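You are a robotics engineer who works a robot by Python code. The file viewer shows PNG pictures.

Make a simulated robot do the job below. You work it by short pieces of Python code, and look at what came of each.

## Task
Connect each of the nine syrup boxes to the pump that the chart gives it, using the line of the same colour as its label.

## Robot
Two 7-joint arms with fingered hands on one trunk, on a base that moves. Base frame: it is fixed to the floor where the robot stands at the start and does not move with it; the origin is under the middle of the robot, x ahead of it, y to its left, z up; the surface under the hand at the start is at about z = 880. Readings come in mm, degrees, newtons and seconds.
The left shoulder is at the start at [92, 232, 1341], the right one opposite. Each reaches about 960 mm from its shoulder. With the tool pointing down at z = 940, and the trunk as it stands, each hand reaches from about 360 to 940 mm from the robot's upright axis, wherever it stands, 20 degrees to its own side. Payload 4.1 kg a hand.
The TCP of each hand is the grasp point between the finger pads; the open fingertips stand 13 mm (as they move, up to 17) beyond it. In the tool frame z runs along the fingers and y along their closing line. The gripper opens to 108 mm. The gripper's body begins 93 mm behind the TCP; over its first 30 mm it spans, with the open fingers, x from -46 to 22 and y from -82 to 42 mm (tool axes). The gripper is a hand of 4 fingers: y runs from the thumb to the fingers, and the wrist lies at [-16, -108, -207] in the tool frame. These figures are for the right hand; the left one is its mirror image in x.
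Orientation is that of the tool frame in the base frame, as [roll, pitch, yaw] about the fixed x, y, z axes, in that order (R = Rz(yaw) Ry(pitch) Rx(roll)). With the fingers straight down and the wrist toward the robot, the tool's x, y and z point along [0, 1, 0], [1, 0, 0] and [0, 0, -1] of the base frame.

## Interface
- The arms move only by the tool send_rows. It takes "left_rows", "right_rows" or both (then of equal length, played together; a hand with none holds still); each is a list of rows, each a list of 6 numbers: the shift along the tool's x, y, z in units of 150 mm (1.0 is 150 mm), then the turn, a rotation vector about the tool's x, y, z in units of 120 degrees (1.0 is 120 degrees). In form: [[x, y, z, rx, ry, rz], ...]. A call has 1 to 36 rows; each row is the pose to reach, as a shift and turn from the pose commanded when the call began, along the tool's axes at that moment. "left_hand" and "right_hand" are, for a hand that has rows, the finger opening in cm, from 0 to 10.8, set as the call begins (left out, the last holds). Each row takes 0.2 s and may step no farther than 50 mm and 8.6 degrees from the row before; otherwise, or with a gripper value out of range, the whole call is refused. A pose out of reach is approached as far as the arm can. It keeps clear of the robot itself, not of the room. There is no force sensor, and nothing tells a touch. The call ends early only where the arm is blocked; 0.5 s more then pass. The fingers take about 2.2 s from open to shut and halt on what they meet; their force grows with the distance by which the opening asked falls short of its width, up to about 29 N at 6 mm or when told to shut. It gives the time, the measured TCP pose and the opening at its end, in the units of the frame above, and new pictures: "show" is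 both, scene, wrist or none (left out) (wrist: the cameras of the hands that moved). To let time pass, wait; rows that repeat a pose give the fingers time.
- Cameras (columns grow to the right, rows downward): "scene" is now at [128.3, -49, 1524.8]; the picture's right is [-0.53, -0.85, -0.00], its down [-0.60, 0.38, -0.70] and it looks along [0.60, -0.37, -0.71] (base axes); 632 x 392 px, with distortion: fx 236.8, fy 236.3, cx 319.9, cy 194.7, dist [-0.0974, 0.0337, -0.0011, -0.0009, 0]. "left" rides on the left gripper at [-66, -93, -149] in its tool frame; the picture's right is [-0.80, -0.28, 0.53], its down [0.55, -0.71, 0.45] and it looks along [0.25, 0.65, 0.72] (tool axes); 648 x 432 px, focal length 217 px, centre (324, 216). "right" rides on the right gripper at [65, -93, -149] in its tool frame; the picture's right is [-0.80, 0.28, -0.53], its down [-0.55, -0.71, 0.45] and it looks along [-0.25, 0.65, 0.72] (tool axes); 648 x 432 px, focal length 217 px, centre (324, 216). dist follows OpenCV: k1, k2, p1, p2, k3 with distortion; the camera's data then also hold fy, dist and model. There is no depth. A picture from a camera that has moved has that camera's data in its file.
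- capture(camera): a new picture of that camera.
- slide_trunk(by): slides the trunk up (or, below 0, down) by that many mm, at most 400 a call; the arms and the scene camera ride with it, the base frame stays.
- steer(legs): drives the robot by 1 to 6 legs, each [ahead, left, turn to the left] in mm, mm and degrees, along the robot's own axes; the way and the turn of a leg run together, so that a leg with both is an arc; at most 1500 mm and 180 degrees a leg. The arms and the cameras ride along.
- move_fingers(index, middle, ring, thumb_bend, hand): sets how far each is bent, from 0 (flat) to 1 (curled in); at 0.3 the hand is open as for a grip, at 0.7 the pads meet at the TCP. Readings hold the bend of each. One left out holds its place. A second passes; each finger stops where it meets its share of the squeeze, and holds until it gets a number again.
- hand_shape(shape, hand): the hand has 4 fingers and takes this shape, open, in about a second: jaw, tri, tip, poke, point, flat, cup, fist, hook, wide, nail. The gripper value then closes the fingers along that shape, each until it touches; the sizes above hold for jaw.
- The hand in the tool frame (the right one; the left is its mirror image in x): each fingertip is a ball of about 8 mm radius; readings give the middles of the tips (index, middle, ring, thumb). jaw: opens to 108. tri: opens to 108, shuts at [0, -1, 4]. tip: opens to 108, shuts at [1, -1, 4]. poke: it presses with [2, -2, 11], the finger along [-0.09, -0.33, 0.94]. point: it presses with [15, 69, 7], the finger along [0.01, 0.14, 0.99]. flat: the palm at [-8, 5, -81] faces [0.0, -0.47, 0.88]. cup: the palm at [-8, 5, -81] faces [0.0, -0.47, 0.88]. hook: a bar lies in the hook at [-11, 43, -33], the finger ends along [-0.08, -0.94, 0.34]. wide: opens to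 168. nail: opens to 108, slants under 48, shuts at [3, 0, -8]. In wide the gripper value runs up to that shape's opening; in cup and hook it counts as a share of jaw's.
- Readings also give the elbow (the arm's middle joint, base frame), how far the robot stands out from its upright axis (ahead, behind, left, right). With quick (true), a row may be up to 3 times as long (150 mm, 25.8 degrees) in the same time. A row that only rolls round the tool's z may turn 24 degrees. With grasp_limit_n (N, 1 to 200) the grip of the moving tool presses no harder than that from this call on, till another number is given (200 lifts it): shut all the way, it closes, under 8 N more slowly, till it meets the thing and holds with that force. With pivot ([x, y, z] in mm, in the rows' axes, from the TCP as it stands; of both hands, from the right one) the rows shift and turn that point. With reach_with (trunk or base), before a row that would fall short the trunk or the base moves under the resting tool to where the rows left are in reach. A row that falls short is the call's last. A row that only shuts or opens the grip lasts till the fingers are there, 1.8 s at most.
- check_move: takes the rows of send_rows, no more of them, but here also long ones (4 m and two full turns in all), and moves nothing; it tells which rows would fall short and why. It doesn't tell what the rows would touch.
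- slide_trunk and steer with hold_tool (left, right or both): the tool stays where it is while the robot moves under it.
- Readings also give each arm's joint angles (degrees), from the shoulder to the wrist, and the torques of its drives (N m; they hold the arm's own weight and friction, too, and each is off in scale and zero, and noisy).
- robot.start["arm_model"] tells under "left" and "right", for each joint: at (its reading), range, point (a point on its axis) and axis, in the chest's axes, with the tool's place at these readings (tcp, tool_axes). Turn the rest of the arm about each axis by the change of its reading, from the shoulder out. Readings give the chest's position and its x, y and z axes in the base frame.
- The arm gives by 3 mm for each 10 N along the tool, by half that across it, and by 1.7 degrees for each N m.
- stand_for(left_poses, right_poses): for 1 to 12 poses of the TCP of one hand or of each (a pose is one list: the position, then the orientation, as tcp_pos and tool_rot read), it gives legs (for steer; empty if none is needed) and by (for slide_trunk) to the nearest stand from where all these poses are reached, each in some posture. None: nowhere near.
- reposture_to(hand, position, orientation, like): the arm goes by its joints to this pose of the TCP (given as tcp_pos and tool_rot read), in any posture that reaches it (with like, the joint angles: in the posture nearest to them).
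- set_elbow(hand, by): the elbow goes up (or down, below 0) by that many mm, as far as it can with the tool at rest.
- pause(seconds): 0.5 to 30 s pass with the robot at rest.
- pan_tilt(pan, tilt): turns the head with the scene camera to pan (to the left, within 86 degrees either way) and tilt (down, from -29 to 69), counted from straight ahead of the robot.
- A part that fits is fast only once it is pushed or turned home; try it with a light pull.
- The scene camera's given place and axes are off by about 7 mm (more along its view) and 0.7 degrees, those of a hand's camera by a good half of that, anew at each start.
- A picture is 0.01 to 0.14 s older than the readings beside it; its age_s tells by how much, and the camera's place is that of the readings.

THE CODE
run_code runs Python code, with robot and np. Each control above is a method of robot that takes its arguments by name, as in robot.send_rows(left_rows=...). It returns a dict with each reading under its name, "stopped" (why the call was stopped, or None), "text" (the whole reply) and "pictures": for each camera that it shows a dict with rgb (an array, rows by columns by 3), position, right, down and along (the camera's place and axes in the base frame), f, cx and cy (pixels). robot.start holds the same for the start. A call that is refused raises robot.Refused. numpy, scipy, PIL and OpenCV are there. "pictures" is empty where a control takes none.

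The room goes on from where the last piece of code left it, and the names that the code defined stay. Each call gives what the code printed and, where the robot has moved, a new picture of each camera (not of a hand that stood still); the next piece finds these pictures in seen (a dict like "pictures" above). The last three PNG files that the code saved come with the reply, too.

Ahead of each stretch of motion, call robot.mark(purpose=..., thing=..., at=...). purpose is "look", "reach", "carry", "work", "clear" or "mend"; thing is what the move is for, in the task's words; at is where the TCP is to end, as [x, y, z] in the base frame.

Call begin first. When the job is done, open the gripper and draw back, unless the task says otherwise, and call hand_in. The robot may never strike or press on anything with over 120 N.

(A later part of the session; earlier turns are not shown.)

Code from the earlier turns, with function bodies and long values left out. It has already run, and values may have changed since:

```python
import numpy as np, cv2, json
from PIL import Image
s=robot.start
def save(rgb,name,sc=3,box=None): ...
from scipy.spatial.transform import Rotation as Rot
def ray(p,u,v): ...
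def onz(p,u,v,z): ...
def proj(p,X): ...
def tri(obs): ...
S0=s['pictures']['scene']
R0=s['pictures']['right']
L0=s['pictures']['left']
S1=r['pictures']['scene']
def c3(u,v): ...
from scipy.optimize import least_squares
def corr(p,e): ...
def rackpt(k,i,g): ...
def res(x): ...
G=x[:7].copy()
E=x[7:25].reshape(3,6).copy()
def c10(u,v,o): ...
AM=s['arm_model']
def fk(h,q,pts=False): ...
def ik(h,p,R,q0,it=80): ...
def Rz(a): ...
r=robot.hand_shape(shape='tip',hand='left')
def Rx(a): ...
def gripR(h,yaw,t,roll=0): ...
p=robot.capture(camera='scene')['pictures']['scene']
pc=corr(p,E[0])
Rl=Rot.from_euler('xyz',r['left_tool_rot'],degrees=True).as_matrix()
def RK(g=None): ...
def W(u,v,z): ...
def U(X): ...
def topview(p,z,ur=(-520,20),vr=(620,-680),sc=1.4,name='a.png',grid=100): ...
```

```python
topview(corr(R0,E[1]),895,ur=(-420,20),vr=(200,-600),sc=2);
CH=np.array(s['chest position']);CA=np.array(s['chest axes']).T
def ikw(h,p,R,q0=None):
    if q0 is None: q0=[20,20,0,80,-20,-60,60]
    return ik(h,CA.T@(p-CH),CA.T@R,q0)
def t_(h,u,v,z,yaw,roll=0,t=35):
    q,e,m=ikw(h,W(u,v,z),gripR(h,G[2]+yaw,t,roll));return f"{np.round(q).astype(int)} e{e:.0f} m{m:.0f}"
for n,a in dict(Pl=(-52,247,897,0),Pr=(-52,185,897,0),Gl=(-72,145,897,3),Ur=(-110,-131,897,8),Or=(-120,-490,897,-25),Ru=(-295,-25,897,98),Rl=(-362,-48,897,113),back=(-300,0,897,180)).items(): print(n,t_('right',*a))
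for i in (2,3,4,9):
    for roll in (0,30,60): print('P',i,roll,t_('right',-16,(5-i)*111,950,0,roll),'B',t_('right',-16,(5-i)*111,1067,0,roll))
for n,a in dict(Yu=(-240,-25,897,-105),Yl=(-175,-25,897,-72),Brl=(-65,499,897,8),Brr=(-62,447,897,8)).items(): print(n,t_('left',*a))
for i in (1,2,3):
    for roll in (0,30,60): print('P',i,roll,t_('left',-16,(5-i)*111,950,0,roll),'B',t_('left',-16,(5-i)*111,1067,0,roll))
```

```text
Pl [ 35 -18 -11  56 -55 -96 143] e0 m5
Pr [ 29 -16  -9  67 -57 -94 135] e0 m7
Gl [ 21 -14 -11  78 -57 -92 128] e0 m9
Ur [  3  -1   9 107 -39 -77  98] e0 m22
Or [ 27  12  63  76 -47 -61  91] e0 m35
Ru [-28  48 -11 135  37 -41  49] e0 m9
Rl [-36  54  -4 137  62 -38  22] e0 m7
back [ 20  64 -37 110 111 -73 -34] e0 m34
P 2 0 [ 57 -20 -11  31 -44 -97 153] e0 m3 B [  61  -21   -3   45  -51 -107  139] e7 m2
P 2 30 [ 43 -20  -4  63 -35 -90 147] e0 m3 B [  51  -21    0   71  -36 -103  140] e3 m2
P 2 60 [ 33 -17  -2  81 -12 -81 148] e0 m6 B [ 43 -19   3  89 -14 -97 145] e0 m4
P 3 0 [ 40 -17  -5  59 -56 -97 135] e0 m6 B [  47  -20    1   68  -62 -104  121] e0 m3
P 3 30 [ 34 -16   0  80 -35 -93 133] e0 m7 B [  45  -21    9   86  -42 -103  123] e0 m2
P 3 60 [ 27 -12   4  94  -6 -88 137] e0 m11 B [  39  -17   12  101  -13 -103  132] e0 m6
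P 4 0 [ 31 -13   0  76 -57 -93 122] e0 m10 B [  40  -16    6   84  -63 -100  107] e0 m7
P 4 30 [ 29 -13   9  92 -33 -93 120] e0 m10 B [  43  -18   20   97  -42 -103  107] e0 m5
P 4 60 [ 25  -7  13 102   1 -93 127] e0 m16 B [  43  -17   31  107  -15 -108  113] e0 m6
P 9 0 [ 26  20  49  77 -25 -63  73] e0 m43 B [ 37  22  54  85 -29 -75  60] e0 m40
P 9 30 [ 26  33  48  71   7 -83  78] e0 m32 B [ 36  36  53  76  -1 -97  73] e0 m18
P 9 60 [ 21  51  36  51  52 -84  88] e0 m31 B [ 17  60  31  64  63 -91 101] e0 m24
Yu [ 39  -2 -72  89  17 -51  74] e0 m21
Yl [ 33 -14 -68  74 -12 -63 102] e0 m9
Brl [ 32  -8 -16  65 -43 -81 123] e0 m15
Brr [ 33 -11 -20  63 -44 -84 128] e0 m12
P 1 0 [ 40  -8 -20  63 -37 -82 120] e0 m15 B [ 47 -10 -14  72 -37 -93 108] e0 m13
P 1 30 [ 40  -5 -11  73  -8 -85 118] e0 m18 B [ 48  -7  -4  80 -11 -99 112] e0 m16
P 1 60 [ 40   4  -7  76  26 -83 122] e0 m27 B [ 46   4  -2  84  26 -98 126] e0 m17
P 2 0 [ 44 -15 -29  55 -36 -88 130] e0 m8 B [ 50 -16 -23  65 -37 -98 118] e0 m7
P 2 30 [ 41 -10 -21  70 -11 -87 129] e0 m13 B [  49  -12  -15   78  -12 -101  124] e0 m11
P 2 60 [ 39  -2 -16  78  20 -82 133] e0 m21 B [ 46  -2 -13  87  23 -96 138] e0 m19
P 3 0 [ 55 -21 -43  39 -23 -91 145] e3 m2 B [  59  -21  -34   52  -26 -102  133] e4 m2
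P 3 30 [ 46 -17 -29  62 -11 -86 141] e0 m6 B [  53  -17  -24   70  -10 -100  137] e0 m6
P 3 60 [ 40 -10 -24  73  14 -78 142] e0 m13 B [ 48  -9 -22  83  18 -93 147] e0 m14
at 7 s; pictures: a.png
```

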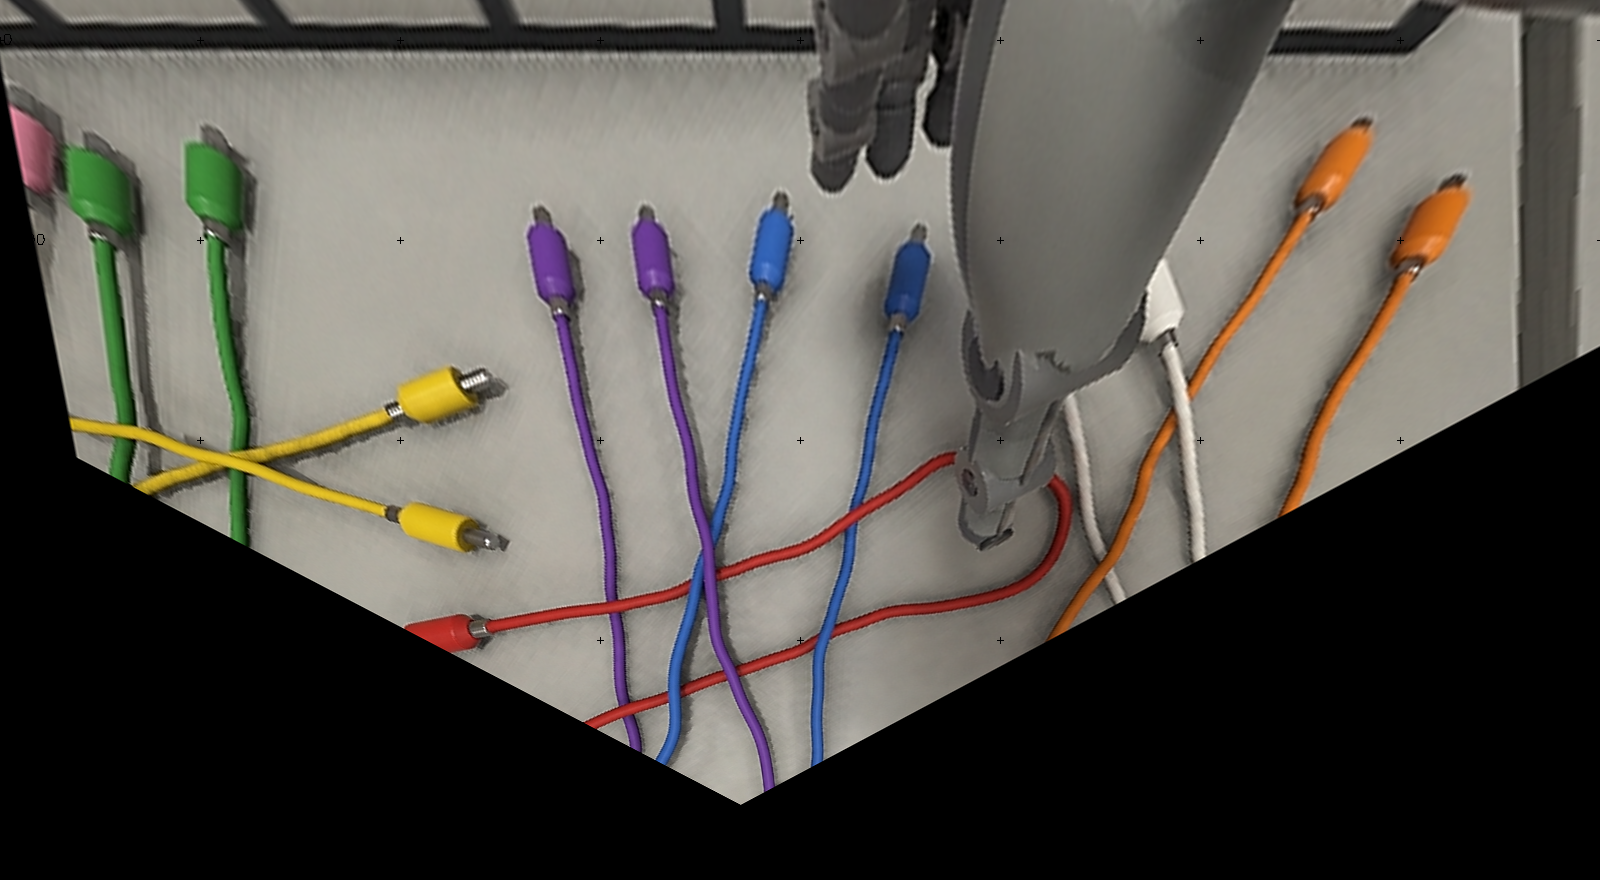

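```python
from scipy.spatial.transform import Slerp
from scipy.interpolate import PchipInterpolator, CubicSpline
ST=dict(r)
def pose(h,r=None):
    r=ST if r is None else r
    return np.array(r[h+'_tcp_pos'],float),Rot.from_euler('xyz',r[h+'_tool_rot'],degrees=True).as_matrix()
CMD={h:pose(h) for h in('left','right')}
def mkpath(p0,R0_,wps,v=42,w=7.5,ease=True):
    # smooth path through way points [(p,R),...]
    P=[p0]+[np.array(a[0],float) for a in wps];Rs=Rot.from_matrix([R0_]+[a[1] for a in wps])
    d=[max(np.linalg.norm(P[i+1]-P[i])/v,np.degrees((Rs[i].inv()*Rs[i+1]).magnitude())/w,1e-3) for i in range(len(wps))]
    T=np.r_[0,np.cumsum(d)];fp=PchipInterpolator(T,np.array(P));fr=Slerp(T,Rs)
    tt=np.linspace(0,T[-1],600);pp=fp(tt);rr=fr(tt)
    ds=np.maximum(np.linalg.norm(np.diff(pp,axis=0),axis=1)/v,np.degrees((rr[:-1].inv()*rr[1:]).magnitude())/w)
    S=np.r_[0,np.cumsum(ds+1e-9)];L=S[-1]
    n=1
    while True:
        k=np.arange(n);sp=np.minimum(1,np.minimum((k+1)/2.5,(n-k)/3.)) if ease else np.ones(n)
        if sp.sum()>=L-1e-6: break
        n+=1
    ts=np.clip(np.interp(np.cumsum(sp)/sp.sum()*L,S,tt),0,T[-1])
    return [(fp(t),fr(t).as_matrix()) for t in ts]
def torows(h,path,base=None):
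    p0,R0_=CMD[h] if base is None else base
    return [list(map(float,np.r_[R0_.T@(p-p0)/150,np.degrees(Rot.from_matrix(R0_.T@R).as_rotvec())/120])) for p,R in path]
def check(h,wps,**k):
    path=mkpath(*CMD[h],wps,**k)
    if len(path)>36: path=[path[i] for i in np.linspace(0,len(path)-1,36).astype(int)]
    c=robot.check_move(**{h+'_rows':torows(h,path)});print(len(path),c['text']);return c
def send(h,path,grip=None,show='none',**kw):
    global ST
    a={h+'_rows':torows(h,path)}
    if grip is not None:a[h+'_hand']=grip
    r=robot.send_rows(**a,show=show,**kw);ST=r
    CMD[h]=path[-1];p,R=pose(h)
    print(h,'rows',len(path),'stopped',r['stopped'],'err(uvz)',(p-path[-1][0])@RK()[1],'rot',np.degrees(Rot.from_matrix(RK()[1].T@R@path[-1][1].T@RK()[1]).as_rotvec()),'open',r[h+'_opening'],'q',np.round(r[h+'_joint angles']).astype(int))
    if r['stopped']: print(r['text'][:600])
    return r
def go(h,wps,grip=None,v=42,w=7.5,ease=True,**kw):
    path=mkpath(*CMD[h],wps,v,w,ease)
    while len(path)>36:
        r=send(h,path[:30],grip,**kw);path=path[30:]
        if r['stopped']: return r
    return send(h,path,grip,**kw)
def cap(c): 
    p=robot.capture(camera=c)['pictures'][c];p['cam']=c
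    if c!='scene': p['tool']=pose(c);p['tips']=np.array(ST[c+'_fingertips'])
    return p
def GR(h,yaw,t=35,roll=0): return gripR(h,G[2]+yaw,t,roll)
PIN={'right':np.array([0.,-1,4]),'left':np.array([0.,-1,4])}
def tcp_for(h,pt,R): return pt-R@PIN[h]
h='right';R=GR(h,8);pt=W(-114,-127,896+50)
p0,Ra=CMD[h]
wps=[(W(-170,-260,1000),Slerp([0,1],Rot.from_matrix([Ra,R]))(.55).as_matrix()),(tcp_for(h,pt,R),R)]
print(U(p0));c=check(h,wps)
```

```text
[-209.3 -240.5  978.1]
16 every row is in reach
right fingertips at the last pose, as now bent (base frame): [[527.0, -506.0, 947.0], [494.0, -440.0, 987.0], [475.0, -435.0, 984.0], [534.0, -388.0, 945.0]]
at 9 s; pictures: scene
```

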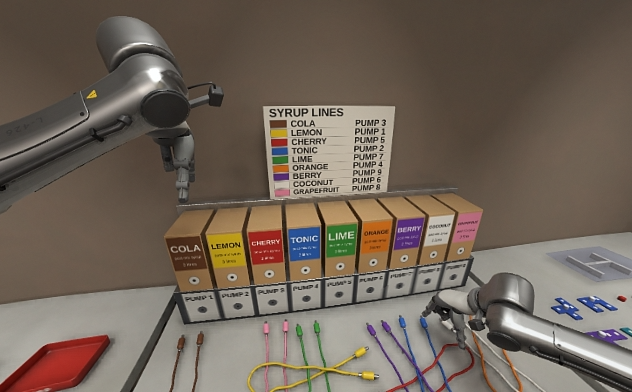

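```python
robot.mark(purpose='look',thing='lines on the table',at=list(map(float,CMD['right'][0])))
r=robot.pan_tilt(pan=-22,tilt=45);S2=r['pictures']['scene'];ST=r
robot.mark(purpose='reach',thing='purple line',at=list(map(float,wps[-1][0])))
r=go(h,[(W(-160,-190,990),wps[0][1]),wps[1]],grip=3.8)
R1=cap('right');S3=cap('scene');print(r['right_fingertips'],r['chest position'])
save(R1['rgb'],'a.png',3);save(S3['rgb'],'b.png',3)
```

```text
right rows 16 stopped None err(uvz) [1.9 1.5 1.2] rot [-0.1 -0.3 -0.1] open 37.6 q [  2  17  -6 116 -29 -96 111]
[[0.2, 26.1, 4.1], [-8.7, -4.2, -51.3], [-27.0, -7.1, -59.5], [-2.1, -27.1, 2.8]] [4.9, -1.1, 1319.0]
at 16 s; pictures: scene, right, a.png, b.png
```

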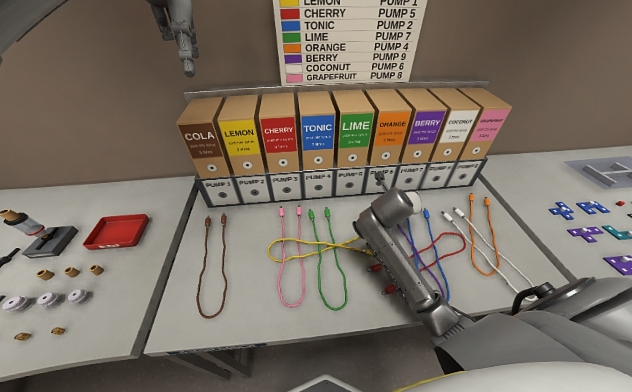

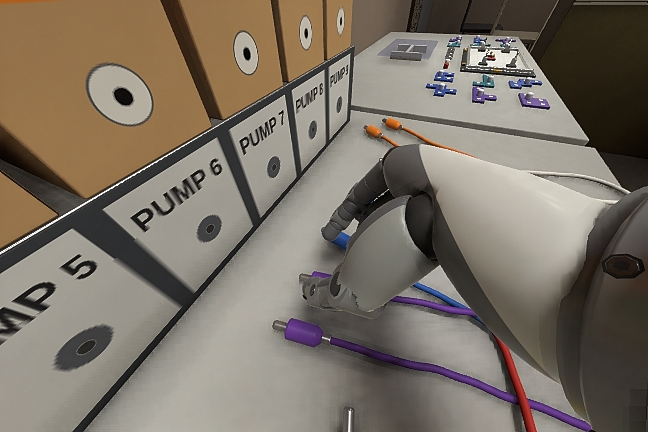

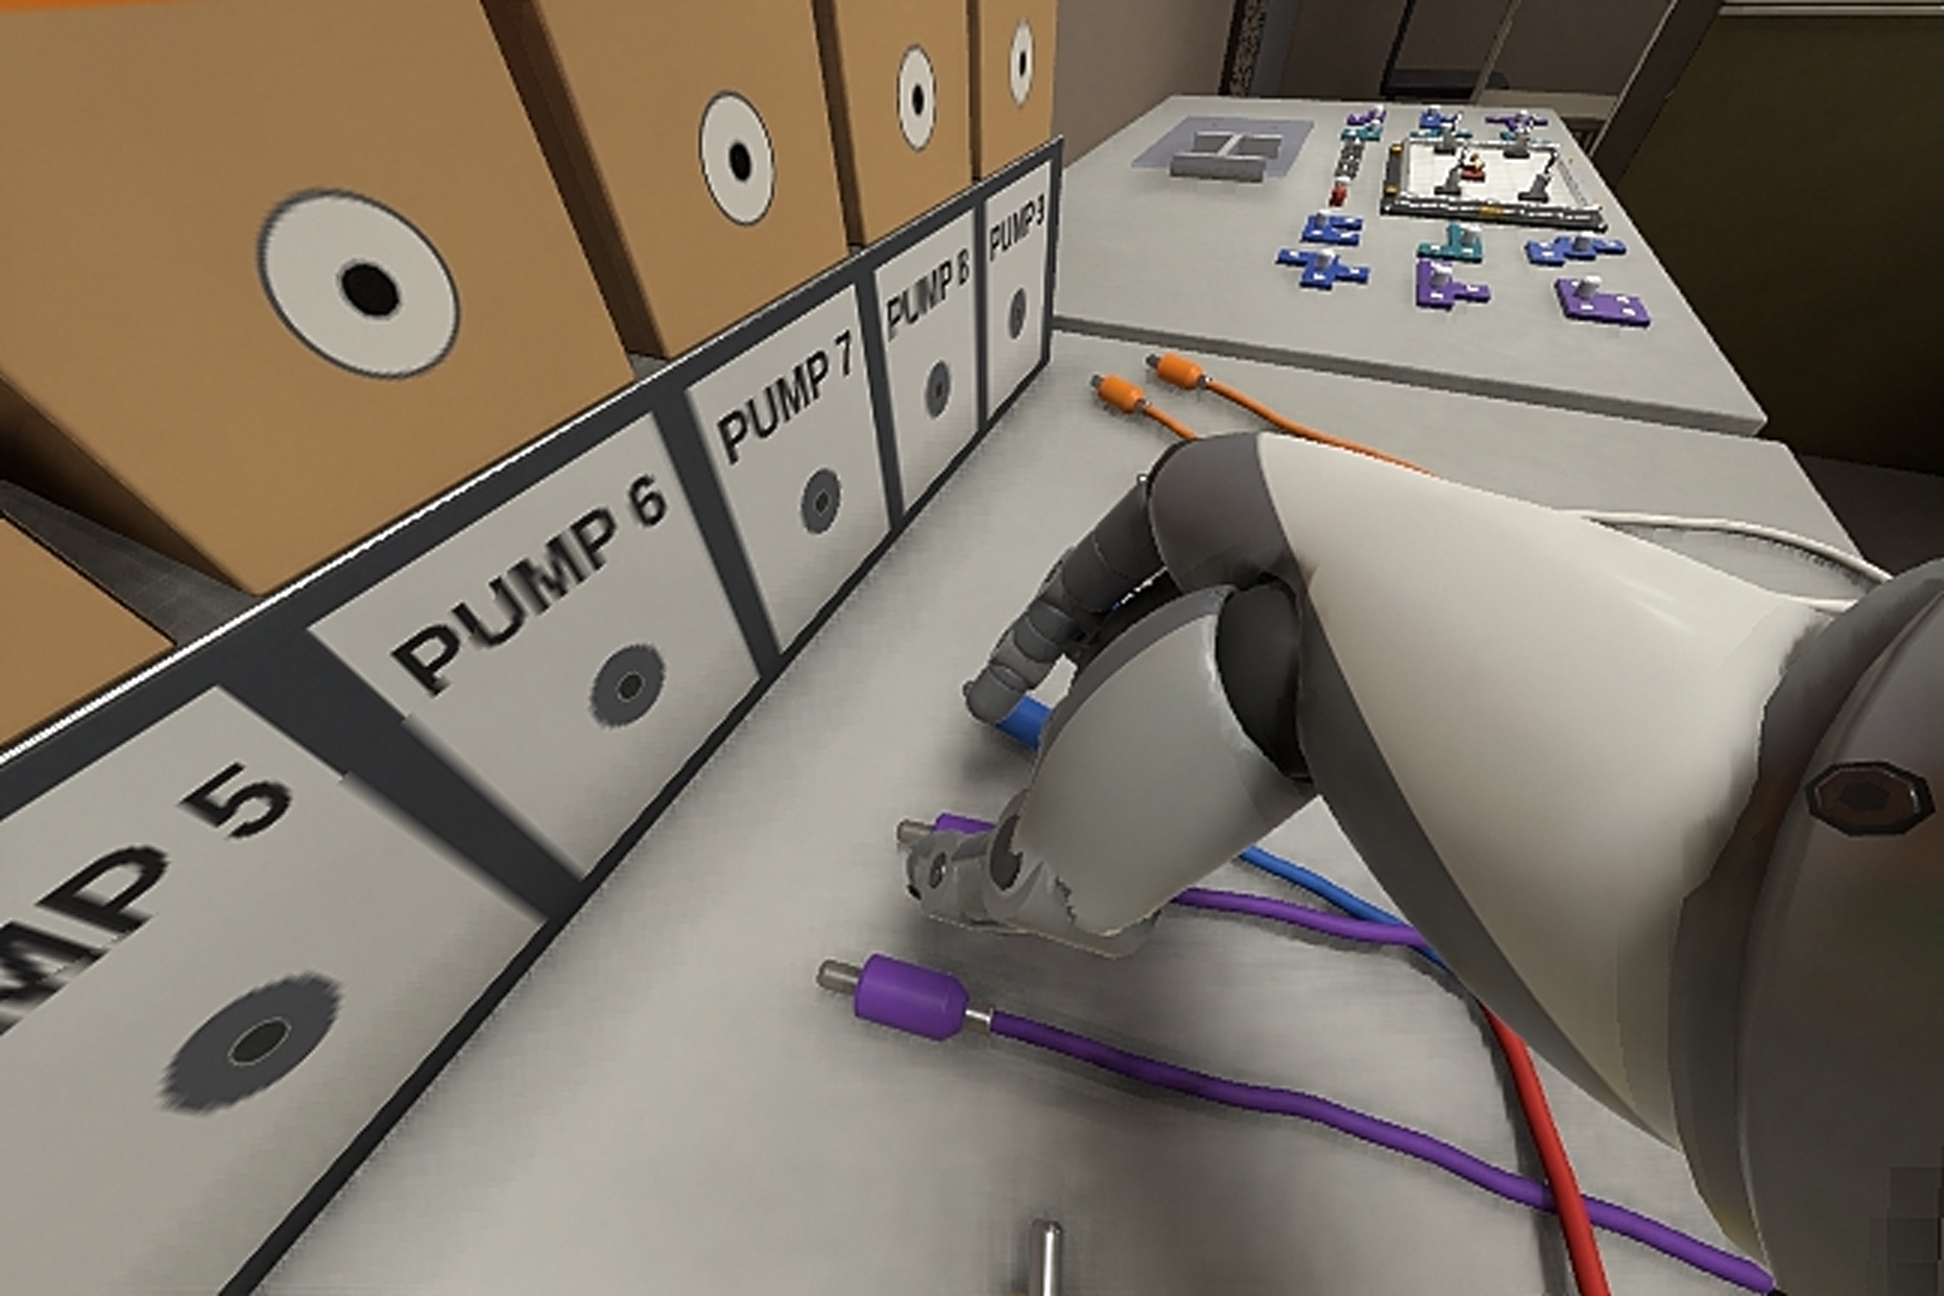

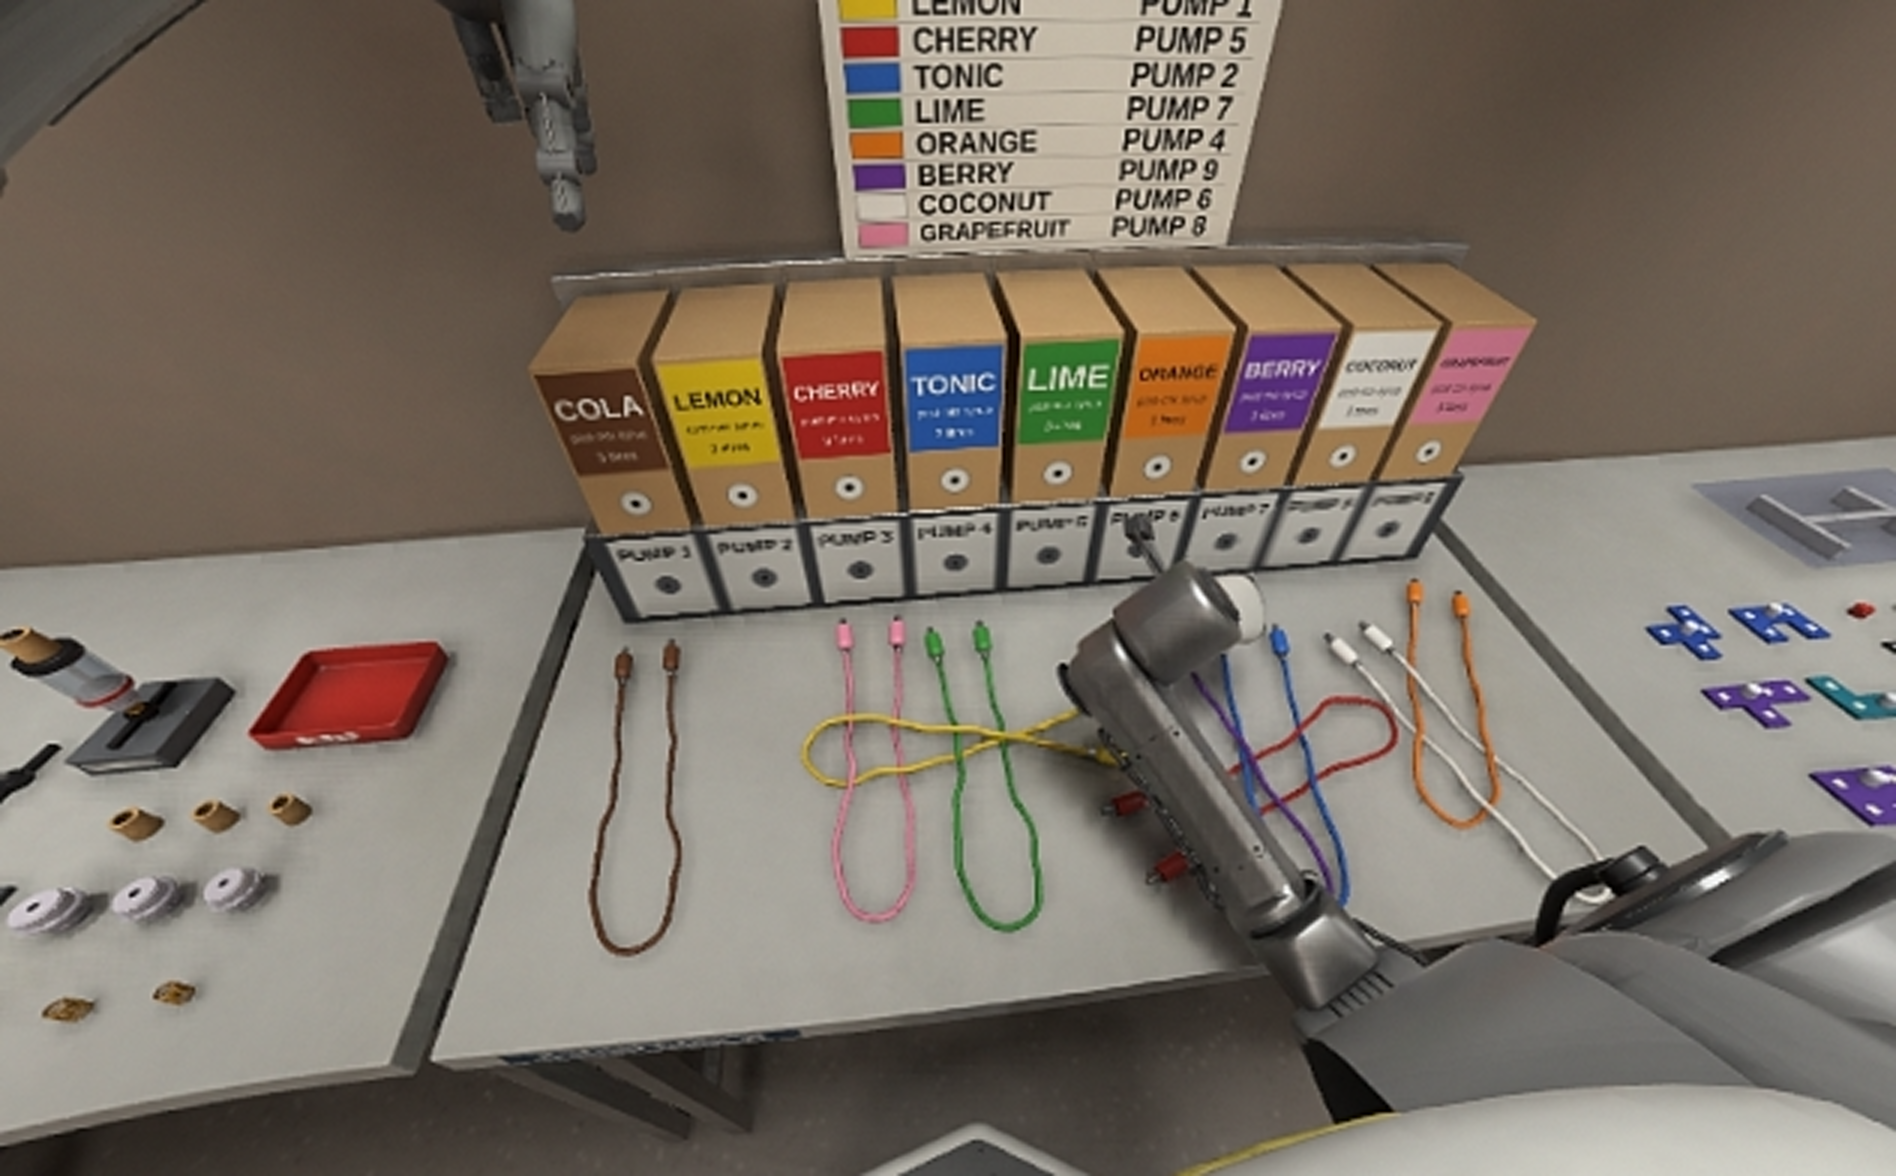

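```python
from scipy.ndimage import map_coordinates, gaussian_filter1d
def samp(img,uv): return map_coordinates(img,[uv[...,1],uv[...,0]],order=3,mode='nearest',prefilter=False)
from scipy.ndimage import spline_filter
def gray(p):
    if 'g' not in p: p['g']=spline_filter(p['rgb'].astype(float).mean(2),3)
    return p['g']
RAD={'P':15.,'B':17.,'H':4.7}
def ringfit(pc,g,k,i,sr=3.,dbg=False):
    c=rackpt(k,i,G);o,Rr=RK();ev,ez=Rr[:,1],Rr[:,2]
    if (c-pc['position'])@pc['along']<20: return None
    uv0=proj(pc,c);H,Wd=g.shape
    if not(6<uv0[0]<Wd-6 and 6<uv0[1]<H-6): return None
    th=np.linspace(0,2*np.pi,48,endpoint=False);D=np.outer(np.cos(th),ev)+np.outer(np.sin(th),ez)
    pol=1 if k=='P' else -1;rad=RAD[k]
    # coarse search
    best=None
    for dv in np.arange(-sr*3,sr*3+.1,1.):
        for dz in np.arange(-sr*3,sr*3+.1,1.):
            cc=c+dv*ev+dz*ez
            a=samp(g,proj(pc,cc+D[::2]*(rad+2.5)));b=samp(g,proj(pc,cc+D[::2]*(rad-2.5)))
            sc=np.clip(pol*(a-b),-60,60).mean()
            if best is None or sc>best[0]:best=(sc,cc)
    if best[0]<14: return None
    c=best[1]
    for it in range(3):
        a=proj(pc,c+D*rad);T=np.roll(a,-1,0)-np.roll(a,1,0);N=np.stack([T[:,1],-T[:,0]],1);N/=np.linalg.norm(N,axis=1)[:,None]
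        N*=np.sign(((a-proj(pc,c))*N).sum(1))[:,None]
        ss=np.arange(-2.5,2.51,.1);pr=samp(g,a[:,None]+N[:,None]*ss[None,:,None])
        d=gaussian_filter1d(pr,4,axis=1,order=1)*pol*10;j=d.argmax(1);st=d.max(1)
        ok=(st>.45*np.percentile(st,70))&(j>1)&(j<len(ss)-2)&(a[:,0]>2)&(a[:,0]<Wd-3)&(a[:,1]>2)&(a[:,1]<H-3)
        if ok.sum()<22: return None
        e=a+N*ss[j][:,None]
        def rs(x): return (((proj(pc,c+x[0]*ev+x[1]*ez+D*rad)-e)*N).sum(1)+x[2])[ok]
        f=least_squares(rs,[0,0,0],loss='cauchy',f_scale=.25);c=c+f.x[0]*ev+f.x[1]*ez
    inl=(np.abs(f.fun)<.5).sum()
    if inl<24: return None
    sz=np.linalg.norm(a-a.mean(0),axis=1).mean()
    return dict(k=k,i=i,uv=proj(pc,c),n=int(inl),rad=rad*(1+f.x[2]/sz),off=(c-rackpt(k,i,G))@Rr,rms=np.sqrt(np.mean(f.fun[np.abs(f.fun)<.5]**2)))
CI={'scene':0,'right':1,'left':2}
for p,c in((S0,'scene'),(S1,'scene'),(S2,'scene'),(R0,'right'),(L0,'left')):p['cam']=c
def cal(p): return corr(p,E[CI[p['cam']]])
def detect(p,pr=True,sr=2.,cols=range(1,10)):
    pc=cal(p);out=[]
    for k in 'PB':
        for i in cols:
            d=ringfit(pc,gray(p),k,i,sr)
            if d:
                out.append(d)
                if pr:print(k,i,d['off'],d['n'],round(d['rad'],2),round(d['rms'],2))
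    p['det']=out;return out
for p in(R0,R1,L0,S2): print('--');detect(p)
```

```text
--
P 5 [-0.  -0.1 -0.6] 34 14.05 0.17
P 6 [-0.   0.1 -0.9] 48 13.91 0.16
B 6 [ 0.   0.2 -0.3] 39 15.0 0.08
B 7 [ 0.  -0.1 -0.5] 40 14.91 0.1
--
P 5 [-0.  -1.8  1.1] 32 14.11 0.12
P 6 [0.  1.2 1.5] 46 13.69 0.19
P 7 [0.  3.9 1.9] 45 13.76 0.18
P 8 [0.  7.  2.2] 48 13.9 0.2
P 9 [0.  8.7 2.6] 48 14.1 0.15
B 7 [0.  3.  0.5] 29 15.37 0.13
B 9 [0.  5.9 0.5] 33 15.42 0.25
--
P 1 [-0.  -0.5  2.1] 42 14.18 0.19
P 2 [-0.  -0.1  1.2] 42 14.51 0.15
P 3 [0.  1.5 1.3] 39 14.61 0.18
P 4 [0.  1.9 0.6] 40 14.56 0.17
P 5 [-0.   2.8  0.3] 37 14.65 0.18
B 1 [-0.  -0.1 -0.1] 48 14.71 0.24
B 2 [ 0.  -0.1 -0.4] 43 14.73 0.25
B 3 [ 0.   0.6 -1.3] 39 15.09 0.2
B 4 [ 0.  -0.9 -1.3] 36 15.43 0.22
B 5 [ 0.   1.7 -2.3] 34 15.75 0.2
--
P 1 [-0.   0.2 -0.5] 48 13.96 0.12
P 2 [-0.   0.  -0.8] 48 14.26 0.12
P 3 [-0.   0.7 -0.6] 48 14.01 0.13
P 4 [-0.   0.6 -0.3] 48 13.76 0.07
P 5 [ 0.   0.7 -0.6] 48 13.95 0.08
P 6 [ 0.   0.8 -0.4] 48 13.68 0.12
P 7 [-0.   1.1  0.2] 48 13.83 0.14
P 8 [ 0.   1.  -0.6] 46 13.38 0.14
P 9 [0.  1.1 0.3] 44 14.25 0.19
B 1 [-0.   0.3 -0.2] 48 13.78 0.1
B 2 [ 0.   0.3 -0.5] 48 14.01 0.12
B 3 [ 0.   0.3 -0.4] 48 13.74 0.12
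B 4 [ 0.  -0.2 -0.2] 48 13.8 0.16
B 5 [-0.   0.2  0.1] 48 13.94 0.12
B 6 [-0.   0.4  0.2] 48 14.21 0.08
B 7 [-0.   0.4  0. ] 48 13.67 0.12
B 8 [-0.   0.5  0.4] 48 13.68 0.21
B 9 [-0.   0.5 -0. ] 48 14.14 0.17
at 16 s; pictures: none, as the robot has not moved
```

```python
RAD.update(P=14.,B=15.)
VIEWS=[S0,S2,R0,R1,L0]
def BA(views=None,pr=True):
    global G,E
    views=VIEWS if views is None else views
    nv=len(views)
    def res(x):
        g=x[:7];Ee=x[7:25].reshape(3,6);V=x[25:].reshape(nv,6);r=[]
        for p,v in zip(views,V):
            if p['det']:
                pc=corr(p,Ee[CI[p['cam']]]+v)
                X=np.array([rackpt(d['k'],d['i'],g) for d in p['det']])
                r.append(((proj(pc,X).reshape(-1,2)-np.array([d['uv'] for d in p['det']]))/.15).ravel())
        r.append((Ee/np.array([[5,5,8,.5,.5,.5],[3,3,4,.3,.3,.3],[3,3,4,.3,.3,.3]])).ravel())
        r.append((V/np.array([.5,.5,.5,.1,.1,.1])).ravel())
        return np.concatenate(r)
    f=least_squares(res,np.r_[G,E.ravel(),np.zeros(6*nv)],loss='soft_l1',f_scale=2.)
    x=f.x;G=x[:7].copy();E=x[7:25].reshape(3,6).copy()
    for p,v in zip(views,x[25:].reshape(nv,6)):p['v']=v
    sd=np.sqrt(np.diag(np.linalg.inv(f.jac.T@f.jac)))
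    if pr:
        print('G',np.round(G,2).tolist(),'sd',np.round(sd[:7],2).tolist());print('E',np.round(E,2).tolist());print('sdE',np.round(sd[13:25],2).tolist(),'rms',np.sqrt(np.mean(f.fun**2)))
        print('V rms',np.round(np.sqrt((x[25:].reshape(nv,6)**2).mean(0)),2).tolist())
def cal(p): return corr(p,E[CI[p['cam']]]+p.get('v',0))
for p in VIEWS: detect(p,False)
BA()
for p in VIEWS: detect(p,p is R1 or p is R0)
BA()
save(R1['rgb'],'a.png',16,(262,305,352,360))
for n,a,b in [('Ul tip',(818,973),(766,413)),('Ul ferr',(992,1021),(697,467)),('Ur tip',(898,831),(845,493)),('Yl tip',(1046,1222),(574,425)),('Ol',(1094,380),(1331,921))]:
    X,e=tri([(cal(R1),*c3(*a)),(cal(R0),*c3(*b))]);print(n,U(X),e)
```

```text
G [679.03, -359.38, -15.38, 111.06, 948.16, 1067.0, 0.54] sd [1.88, 1.07, 0.17, 0.62, 3.56, 3.08, 0.26]
E [[-2.8, 4.99, 8.43, 0.4, -0.17, 0.0], [0.51, -0.45, 0.4, -0.42, -0.25, -0.14], [-1.34, -0.83, -1.03, -0.12, -0.2, 0.01]]
sdE [1.07, 1.68, 2.56, 0.1, 0.13, 0.14, 2.62, 1.59, 2.22, 0.18, 0.14, 0.15] rms 0.4524900637040895
V rms [0.07, 0.14, 0.3, 0.05, 0.02, 0.01]
P 5 [-0. -0. -0.] 34 13.98 0.17
P 6 [ 0.   0.1 -0.1] 47 13.97 0.15
B 6 [ 0. -0. -0.] 45 14.67 0.15
B 7 [-0.  -0.1  0.1] 48 14.71 0.11
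P 5 [0.  0.2 0.1] 27 14.01 0.17
P 6 [0.  0.1 0.1] 44 13.97 0.17
P 7 [-0.  -0.2  0. ] 48 14.02 0.13
P 8 [-0.   0.3  0. ] 48 13.98 0.15
P 9 [ 0.  -0.2 -0.2] 48 14.02 0.12
B 6 [-0.  0.  0.] 46 14.83 0.15
B 7 [0.  0.1 0. ] 48 14.73 0.13
B 8 [-0.  -0.1  0. ] 47 14.58 0.15
B 9 [-0. -0.  0.] 43 14.58 0.18
G [678.94, -359.32, -15.39, 111.04, 948.4, 1067.15, 0.56] sd [1.88, 1.07, 0.17, 0.62, 3.56, 3.08, 0.26]
E [[-2.76, 5.21, 8.44, 0.42, -0.17, 0.01], [0.47, -0.47, 0.39, -0.39, -0.24, -0.13], [-1.42, -0.77, -1.03, -0.11, -0.19, 0.01]]
sdE [1.07, 1.68, 2.56, 0.1, 0.13, 0.14, 2.63, 1.59, 2.22, 0.17, 0.14, 0.15] rms 0.4536387729218081
V rms [0.08, 0.15, 0.31, 0.04, 0.02, 0.01]
Ul tip [-88.1 -71.3 897.9] [array([0., 0.]), array([0., 0.])]
Ul ferr [-141.1  -81.7  898.1] [array([-0.2, -0.7]), array([-0.5, -0. ])]
Ur tip [ -86.3 -123.4  896.3] [array([-0.2, -0.6]), array([-0.5,  0. ])]
Yl tip [-170.6  -47.   899.8] [array([-0.2, -0.6]), array([-0.3, -0.1])]
Ol [ -45.7 -477.4  899.1] [array([-0. , -0.1]), array([-0.1,  0. ])]
at 16 s; pictures: a.png
```

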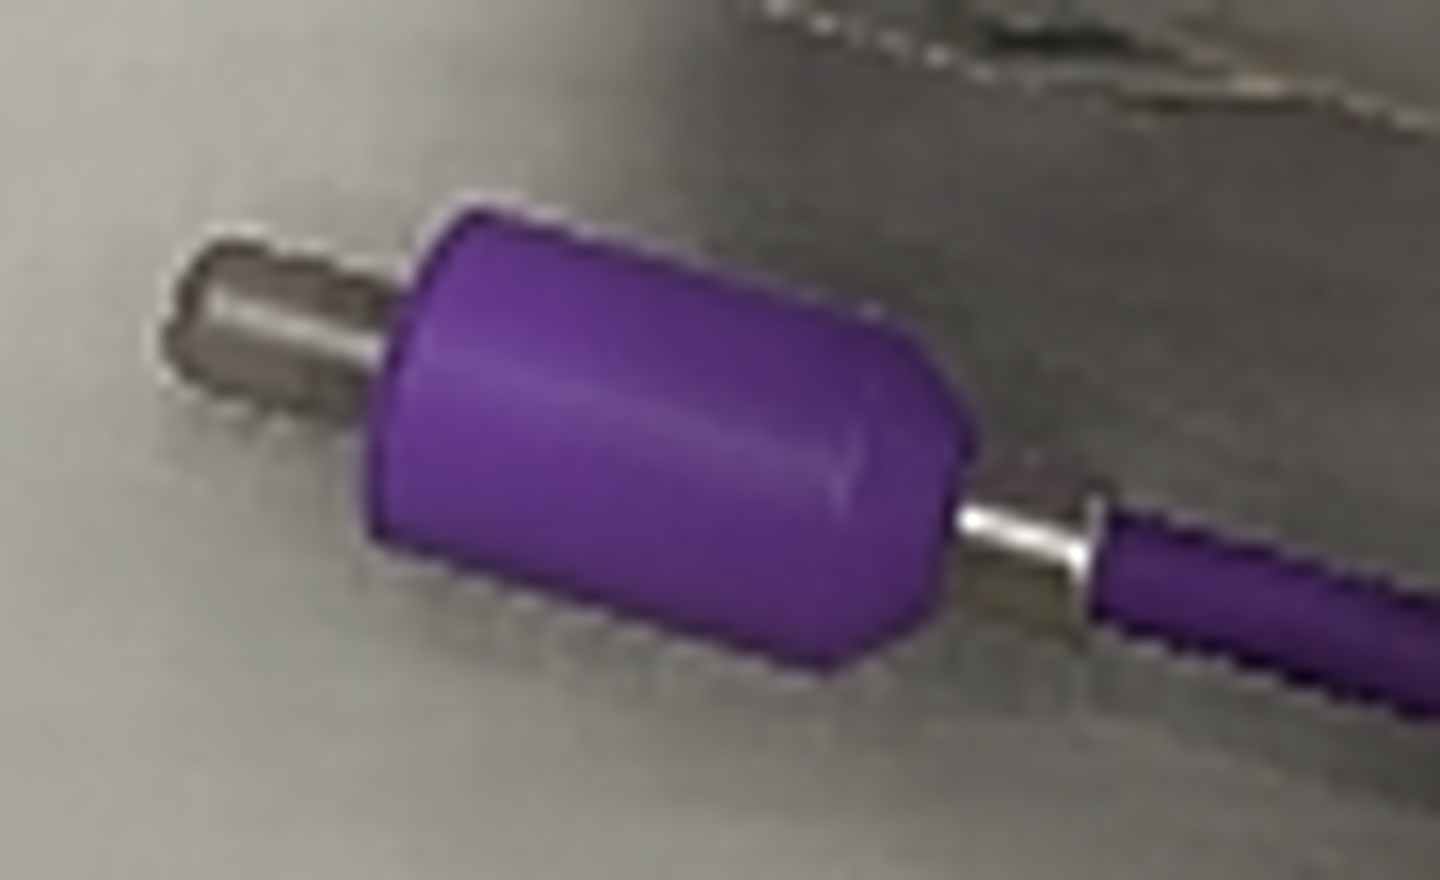

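```python
DIM=np.array([15.,26.,6.,8.5,5.,3.5]) # pin len, cyl len, taper len, body r, rear r, pin r
TH=np.linspace(0,2*np.pi,40,endpoint=False)
def pieces(tip,d,D=None):
    D=DIM if D is None else D
    a=np.cross(d,[0.01,0.02,1]);a/=np.linalg.norm(a);b=np.cross(d,a);C=np.outer(np.cos(TH),a)+np.outer(np.sin(TH),b)
    f=lambda L:np.vstack([tip-d*s_+C*r_ for s_,r_ in L])
    return [f([(D[0],D[3]-.5),(D[0]+.5,D[3]),(D[0]+D[1],D[3]),(D[0]+D[1]+D[2],D[4])]),f([(0,D[5]-1.3),(1.5,D[5]),(D[0],D[5])])]
def rgbs(p):
    if 'c' not in p: p['c']=[spline_filter(p['rgb'][...,k].astype(float),3) for k in range(3)]
    return p['c']
def sampc(p,uv): return np.stack([samp(c,uv) for c in rgbs(p)],-1)
def hullpts(uv,step=1.):
    H=cv2.convexHull(uv.astype(np.float32))[:,0].astype(float);c=H.mean(0)
    Hc=np.vstack([H,H[:1]]);L=np.r_[0,np.cumsum(np.linalg.norm(np.diff(Hc,axis=0),axis=1))]
    f=lambda t:np.stack([np.interp(t%L[-1],L,Hc[:,k]) for k in(0,1)],1)
    t=np.arange(0,L[-1],step);P=f(t);T=f(t+.3)-f(t-.3);N=np.stack([T[:,1],-T[:,0]],1);N/=np.linalg.norm(N,axis=1)[:,None]
    N*=np.sign(((P-c)*N).sum(1))[:,None];return P,N,H
def inside(H,P): return np.array([cv2.pointPolygonTest(H.astype(np.float32),(float(a),float(b)),True) for a,b in P])
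def chroma(c): return c/(c.sum(-1,keepdims=True)+20)
def edges(p,pc,tip,d,col,rng,D=None,mask=None):
    uvs=[proj(pc,X) for X in pieces(tip,d,D)];hp=[hullpts(u) for u in uvs];out=[]
    for k,(P,N,H) in enumerate(hp):
        ss=np.arange(-rng-1.5,rng+1.51,.125);pr=sampc(p,P[:,None]+N[:,None]*ss[None,:,None])
        gr=gaussian_filter1d(pr,4,axis=1,order=1)*8;gm=np.linalg.norm(gr,axis=2)
        gm[:,:12]=0;gm[:,-12:]=0
        idx=np.arange(len(ss));cin=pr[:,np.clip(idx-12,0,None)];cout=pr[:,np.clip(idx+12,0,len(ss)-1)]
        if k==0:
            if col is None: wgt=(cin.mean(2)>105)*1.
            else:
                cc=chroma(np.array(col,float));n0=np.linalg.norm(cc-chroma(np.full(3,np.mean(col))))
                wgt=(np.linalg.norm(chroma(cin)-cc,axis=2)<.55*n0)&(np.linalg.norm(chroma(cout)-cc,axis=2)>.5*n0)
            gm=gm*wgt
        gm=gm*np.exp(-.5*(ss/(rng*.9))**2)
        j=gm.argmax(1);st=gm.max(1);ii=np.arange(len(j))
        ok=(st>(14 if k==0 else 18))&(gm[ii,j-1]>0)&(gm[ii,np.minimum(j+1,len(ss)-1)]>0)
        ok&=inside(hp[1-k][2],P)<-1.2 if k==1 else inside(hp[1][2],P)<-.5
        ok&=(P[:,0]>3)&(P[:,1]>3)&(P[:,0]<p['rgb'].shape[1]-4)&(P[:,1]<p['rgb'].shape[0]-4)
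        e=P+N*ss[j][:,None]
        if mask is not None: ok&=~mask[np.clip(np.round(e[:,1]).astype(int),0,mask.shape[0]-1),np.clip(np.round(e[:,0]).astype(int),0,mask.shape[1]-1)]
        out.append((e[ok],N[ok]))
    return out
def eres(pc,tip,d,ed,D=None):
    return np.concatenate([((proj(pc,X)@N.T).max(0)-(e*N).sum(1)) for X,(e,N) in zip(pieces(tip,d,D),ed) if len(e)] or [np.zeros(0)])
def dirv(yaw,pit): 
    a,b=np.radians(G[2]+yaw),np.radians(pit);return np.array([np.cos(a)*np.cos(b),np.sin(a)*np.cos(b),np.sin(b)])
def drawfit(p,pc,tip,d,ed=None,half=45,sc=9,name=None,extra=[]):
    c=np.round(proj(pc,tip-d*22)).astype(int);x0,y0=c-[half,int(half*.75)]
    M=np.array([[sc,0,-x0*sc+(sc-1)/2],[0,sc,-y0*sc+(sc-1)/2]],float)
    im=cv2.warpAffine(p['rgb'],M,(2*half*sc,int(1.5*half)*sc),flags=cv2.INTER_CUBIC)
    T=lambda u:np.round(np.atleast_2d(u)@M[:,:2].T+M[:,2]).astype(np.int32)
    for X in pieces(tip,d): cv2.polylines(im,[T(hullpts(proj(pc,X))[2])],True,(0,255,255),1)
    for e,N in (ed or []):
        for q in T(e) if len(e) else []: cv2.circle(im,tuple(map(int,q)),2,(255,0,0),-1)
    for X in extra:
        X=np.atleast_2d(X)
        if len(X)==1: cv2.drawMarker(im,tuple(map(int,T(proj(pc,X))[0])),(0,255,0),0,14,1)
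        else: cv2.polylines(im,[T(proj(pc,X))],True,(0,255,0),1)
    if name: Image.fromarray(im).save(name)
    return im
COL=dict(purple=(90,38,125))
x=np.r_[-88,-71.3,898,11,0,DIM]
for rng in(2.5,1.5,1.2):
    ed=[edges(p,cal(p),W(*x[:3]),dirv(*x[3:5]),COL['purple'],rng,x[5:]) for p in(R1,R0)]
    f=least_squares(lambda x:np.r_[np.concatenate([eres(cal(p),W(*x[:3]),dirv(*x[3:5]),e,x[5:]) for p,e in zip((R1,R0),ed)]),(x[5:]-DIM)*.05],x,loss='cauchy',f_scale=.4);x=f.x
    print(np.round(x,2).tolist(),np.median(abs(f.fun)))
DIM=x[5:].copy()
Image.fromarray(np.hstack([drawfit(p,cal(p),W(*x[:3]),dirv(*x[3:5]),e,half=36) for p,e in zip((R1,R0),ed)])).save('a.png')
```

```text
[-88.39, -71.97, 897.75, 10.1, 0.06, 14.27, 26.0, 5.22, 8.52, 5.37, 3.79] 0.15539275934554553
[-88.41, -72.03, 897.72, 10.0, 0.09, 14.27, 25.88, 5.17, 8.66, 5.3, 3.89] 0.08943550798267097
[-88.42, -72.0, 897.69, 10.09, 0.06, 14.31, 25.94, 5.03, 8.69, 5.37, 3.92] 0.08589940023904319
at 16 s; pictures: a.png
```

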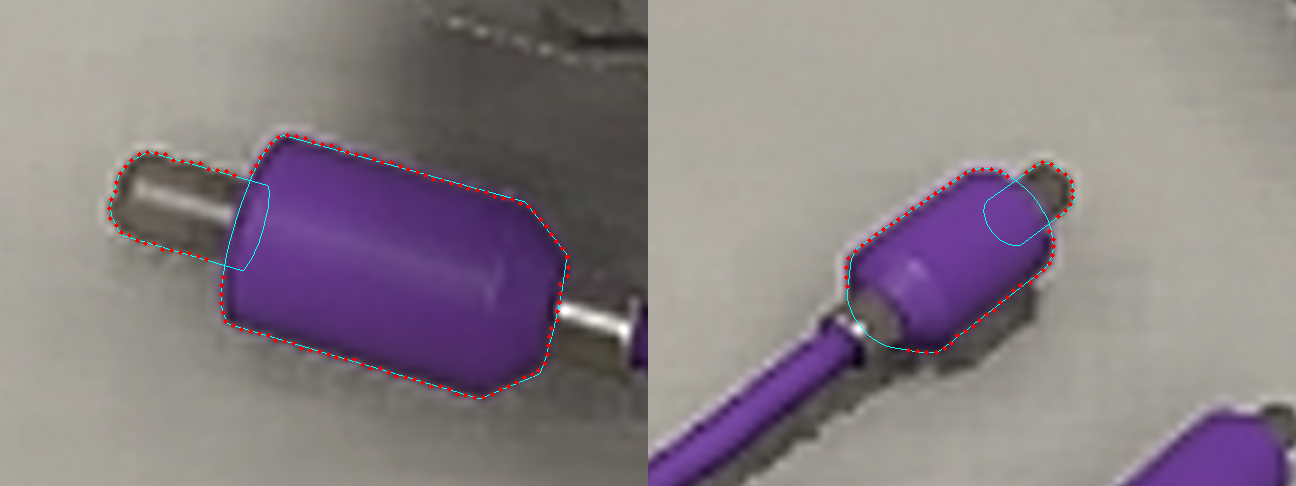

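```python
ZP=897.7;SG=29.
def fitplug(ps,x0,col,sig=(20,20,1.,30,1.),rngs=(3,2,1.3),name='a.png',pr=True):
    x0=np.array(x0,float);x=x0.copy()
    for rng in rngs:
        ed=[edges(p,cal(p),W(*x[:3]),dirv(*x[3:5]),col,rng) for p in ps]
        f=least_squares(lambda x:np.r_[np.concatenate([eres(cal(p),W(*x[:3]),dirv(*x[3:5]),e) for p,e in zip(ps,ed)])/.4,(x-x0)/np.array(sig)],x,loss='cauchy',f_scale=1.);x=f.x
    if pr:print('plug',x,'med',round(np.median(abs(f.fun))*.4,2),'n',len(f.fun)-5)
    if name:Image.fromarray(np.hstack([drawfit(p,cal(p),W(*x[:3]),dirv(*x[3:5]),e,half=36) for p,e in zip(ps,ed)])).save(name)
    return x
def aim(h,p,R,k=1.):
    pm,Rm=pose(h);pc,Rc=CMD[h]
    return (p-k*(pm-pc),Rot.from_rotvec(-k*Rot.from_matrix(Rm@Rc.T).as_rotvec()).as_matrix()@R)
def grasp_pose(h,x,t=35,up=0.,roll=0,sg=None):
    R=GR(h,x[3],t,roll);pt=W(*x[:3])-dirv(*x[3:5])*(SG if sg is None else sg)+[0,0,up]
    return tcp_for(h,pt,R),R
xp=fitplug([R0,R1],[-87,-123.6,ZP,9,0],COL['purple'])
gp=grasp_pose(h,xp,up=1.)
robot.mark(purpose='reach',thing='purple line',at=list(map(float,gp[0])))
r=go(h,[aim(h,*gp)],v=16)
print(U(pose(h)[0]+pose(h)[1]@PIN[h]),r['right_fingertips'])
R2=cap('right');save(R2['rgb'],'b.png',10,(260,215,380,315))
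```

```text
plug [ -87.1 -123.4  896.5    8.6   -4.7] med 0.09 n 100
right rows 5 stopped None err(uvz) [-1.7  1.4  0.1] rot [-0.2 -0.3 -0.2] open 37.6 q [ -1  16  -7 112 -29 -89 115]
[-119.2 -127.9  898.7] [[0.2, 26.1, 4.1], [-8.7, -4.2, -51.3], [-27.0, -7.1, -59.5], [-2.1, -27.1, 2.8]]
at 19 s; pictures: scene, right, a.png, b.png
```

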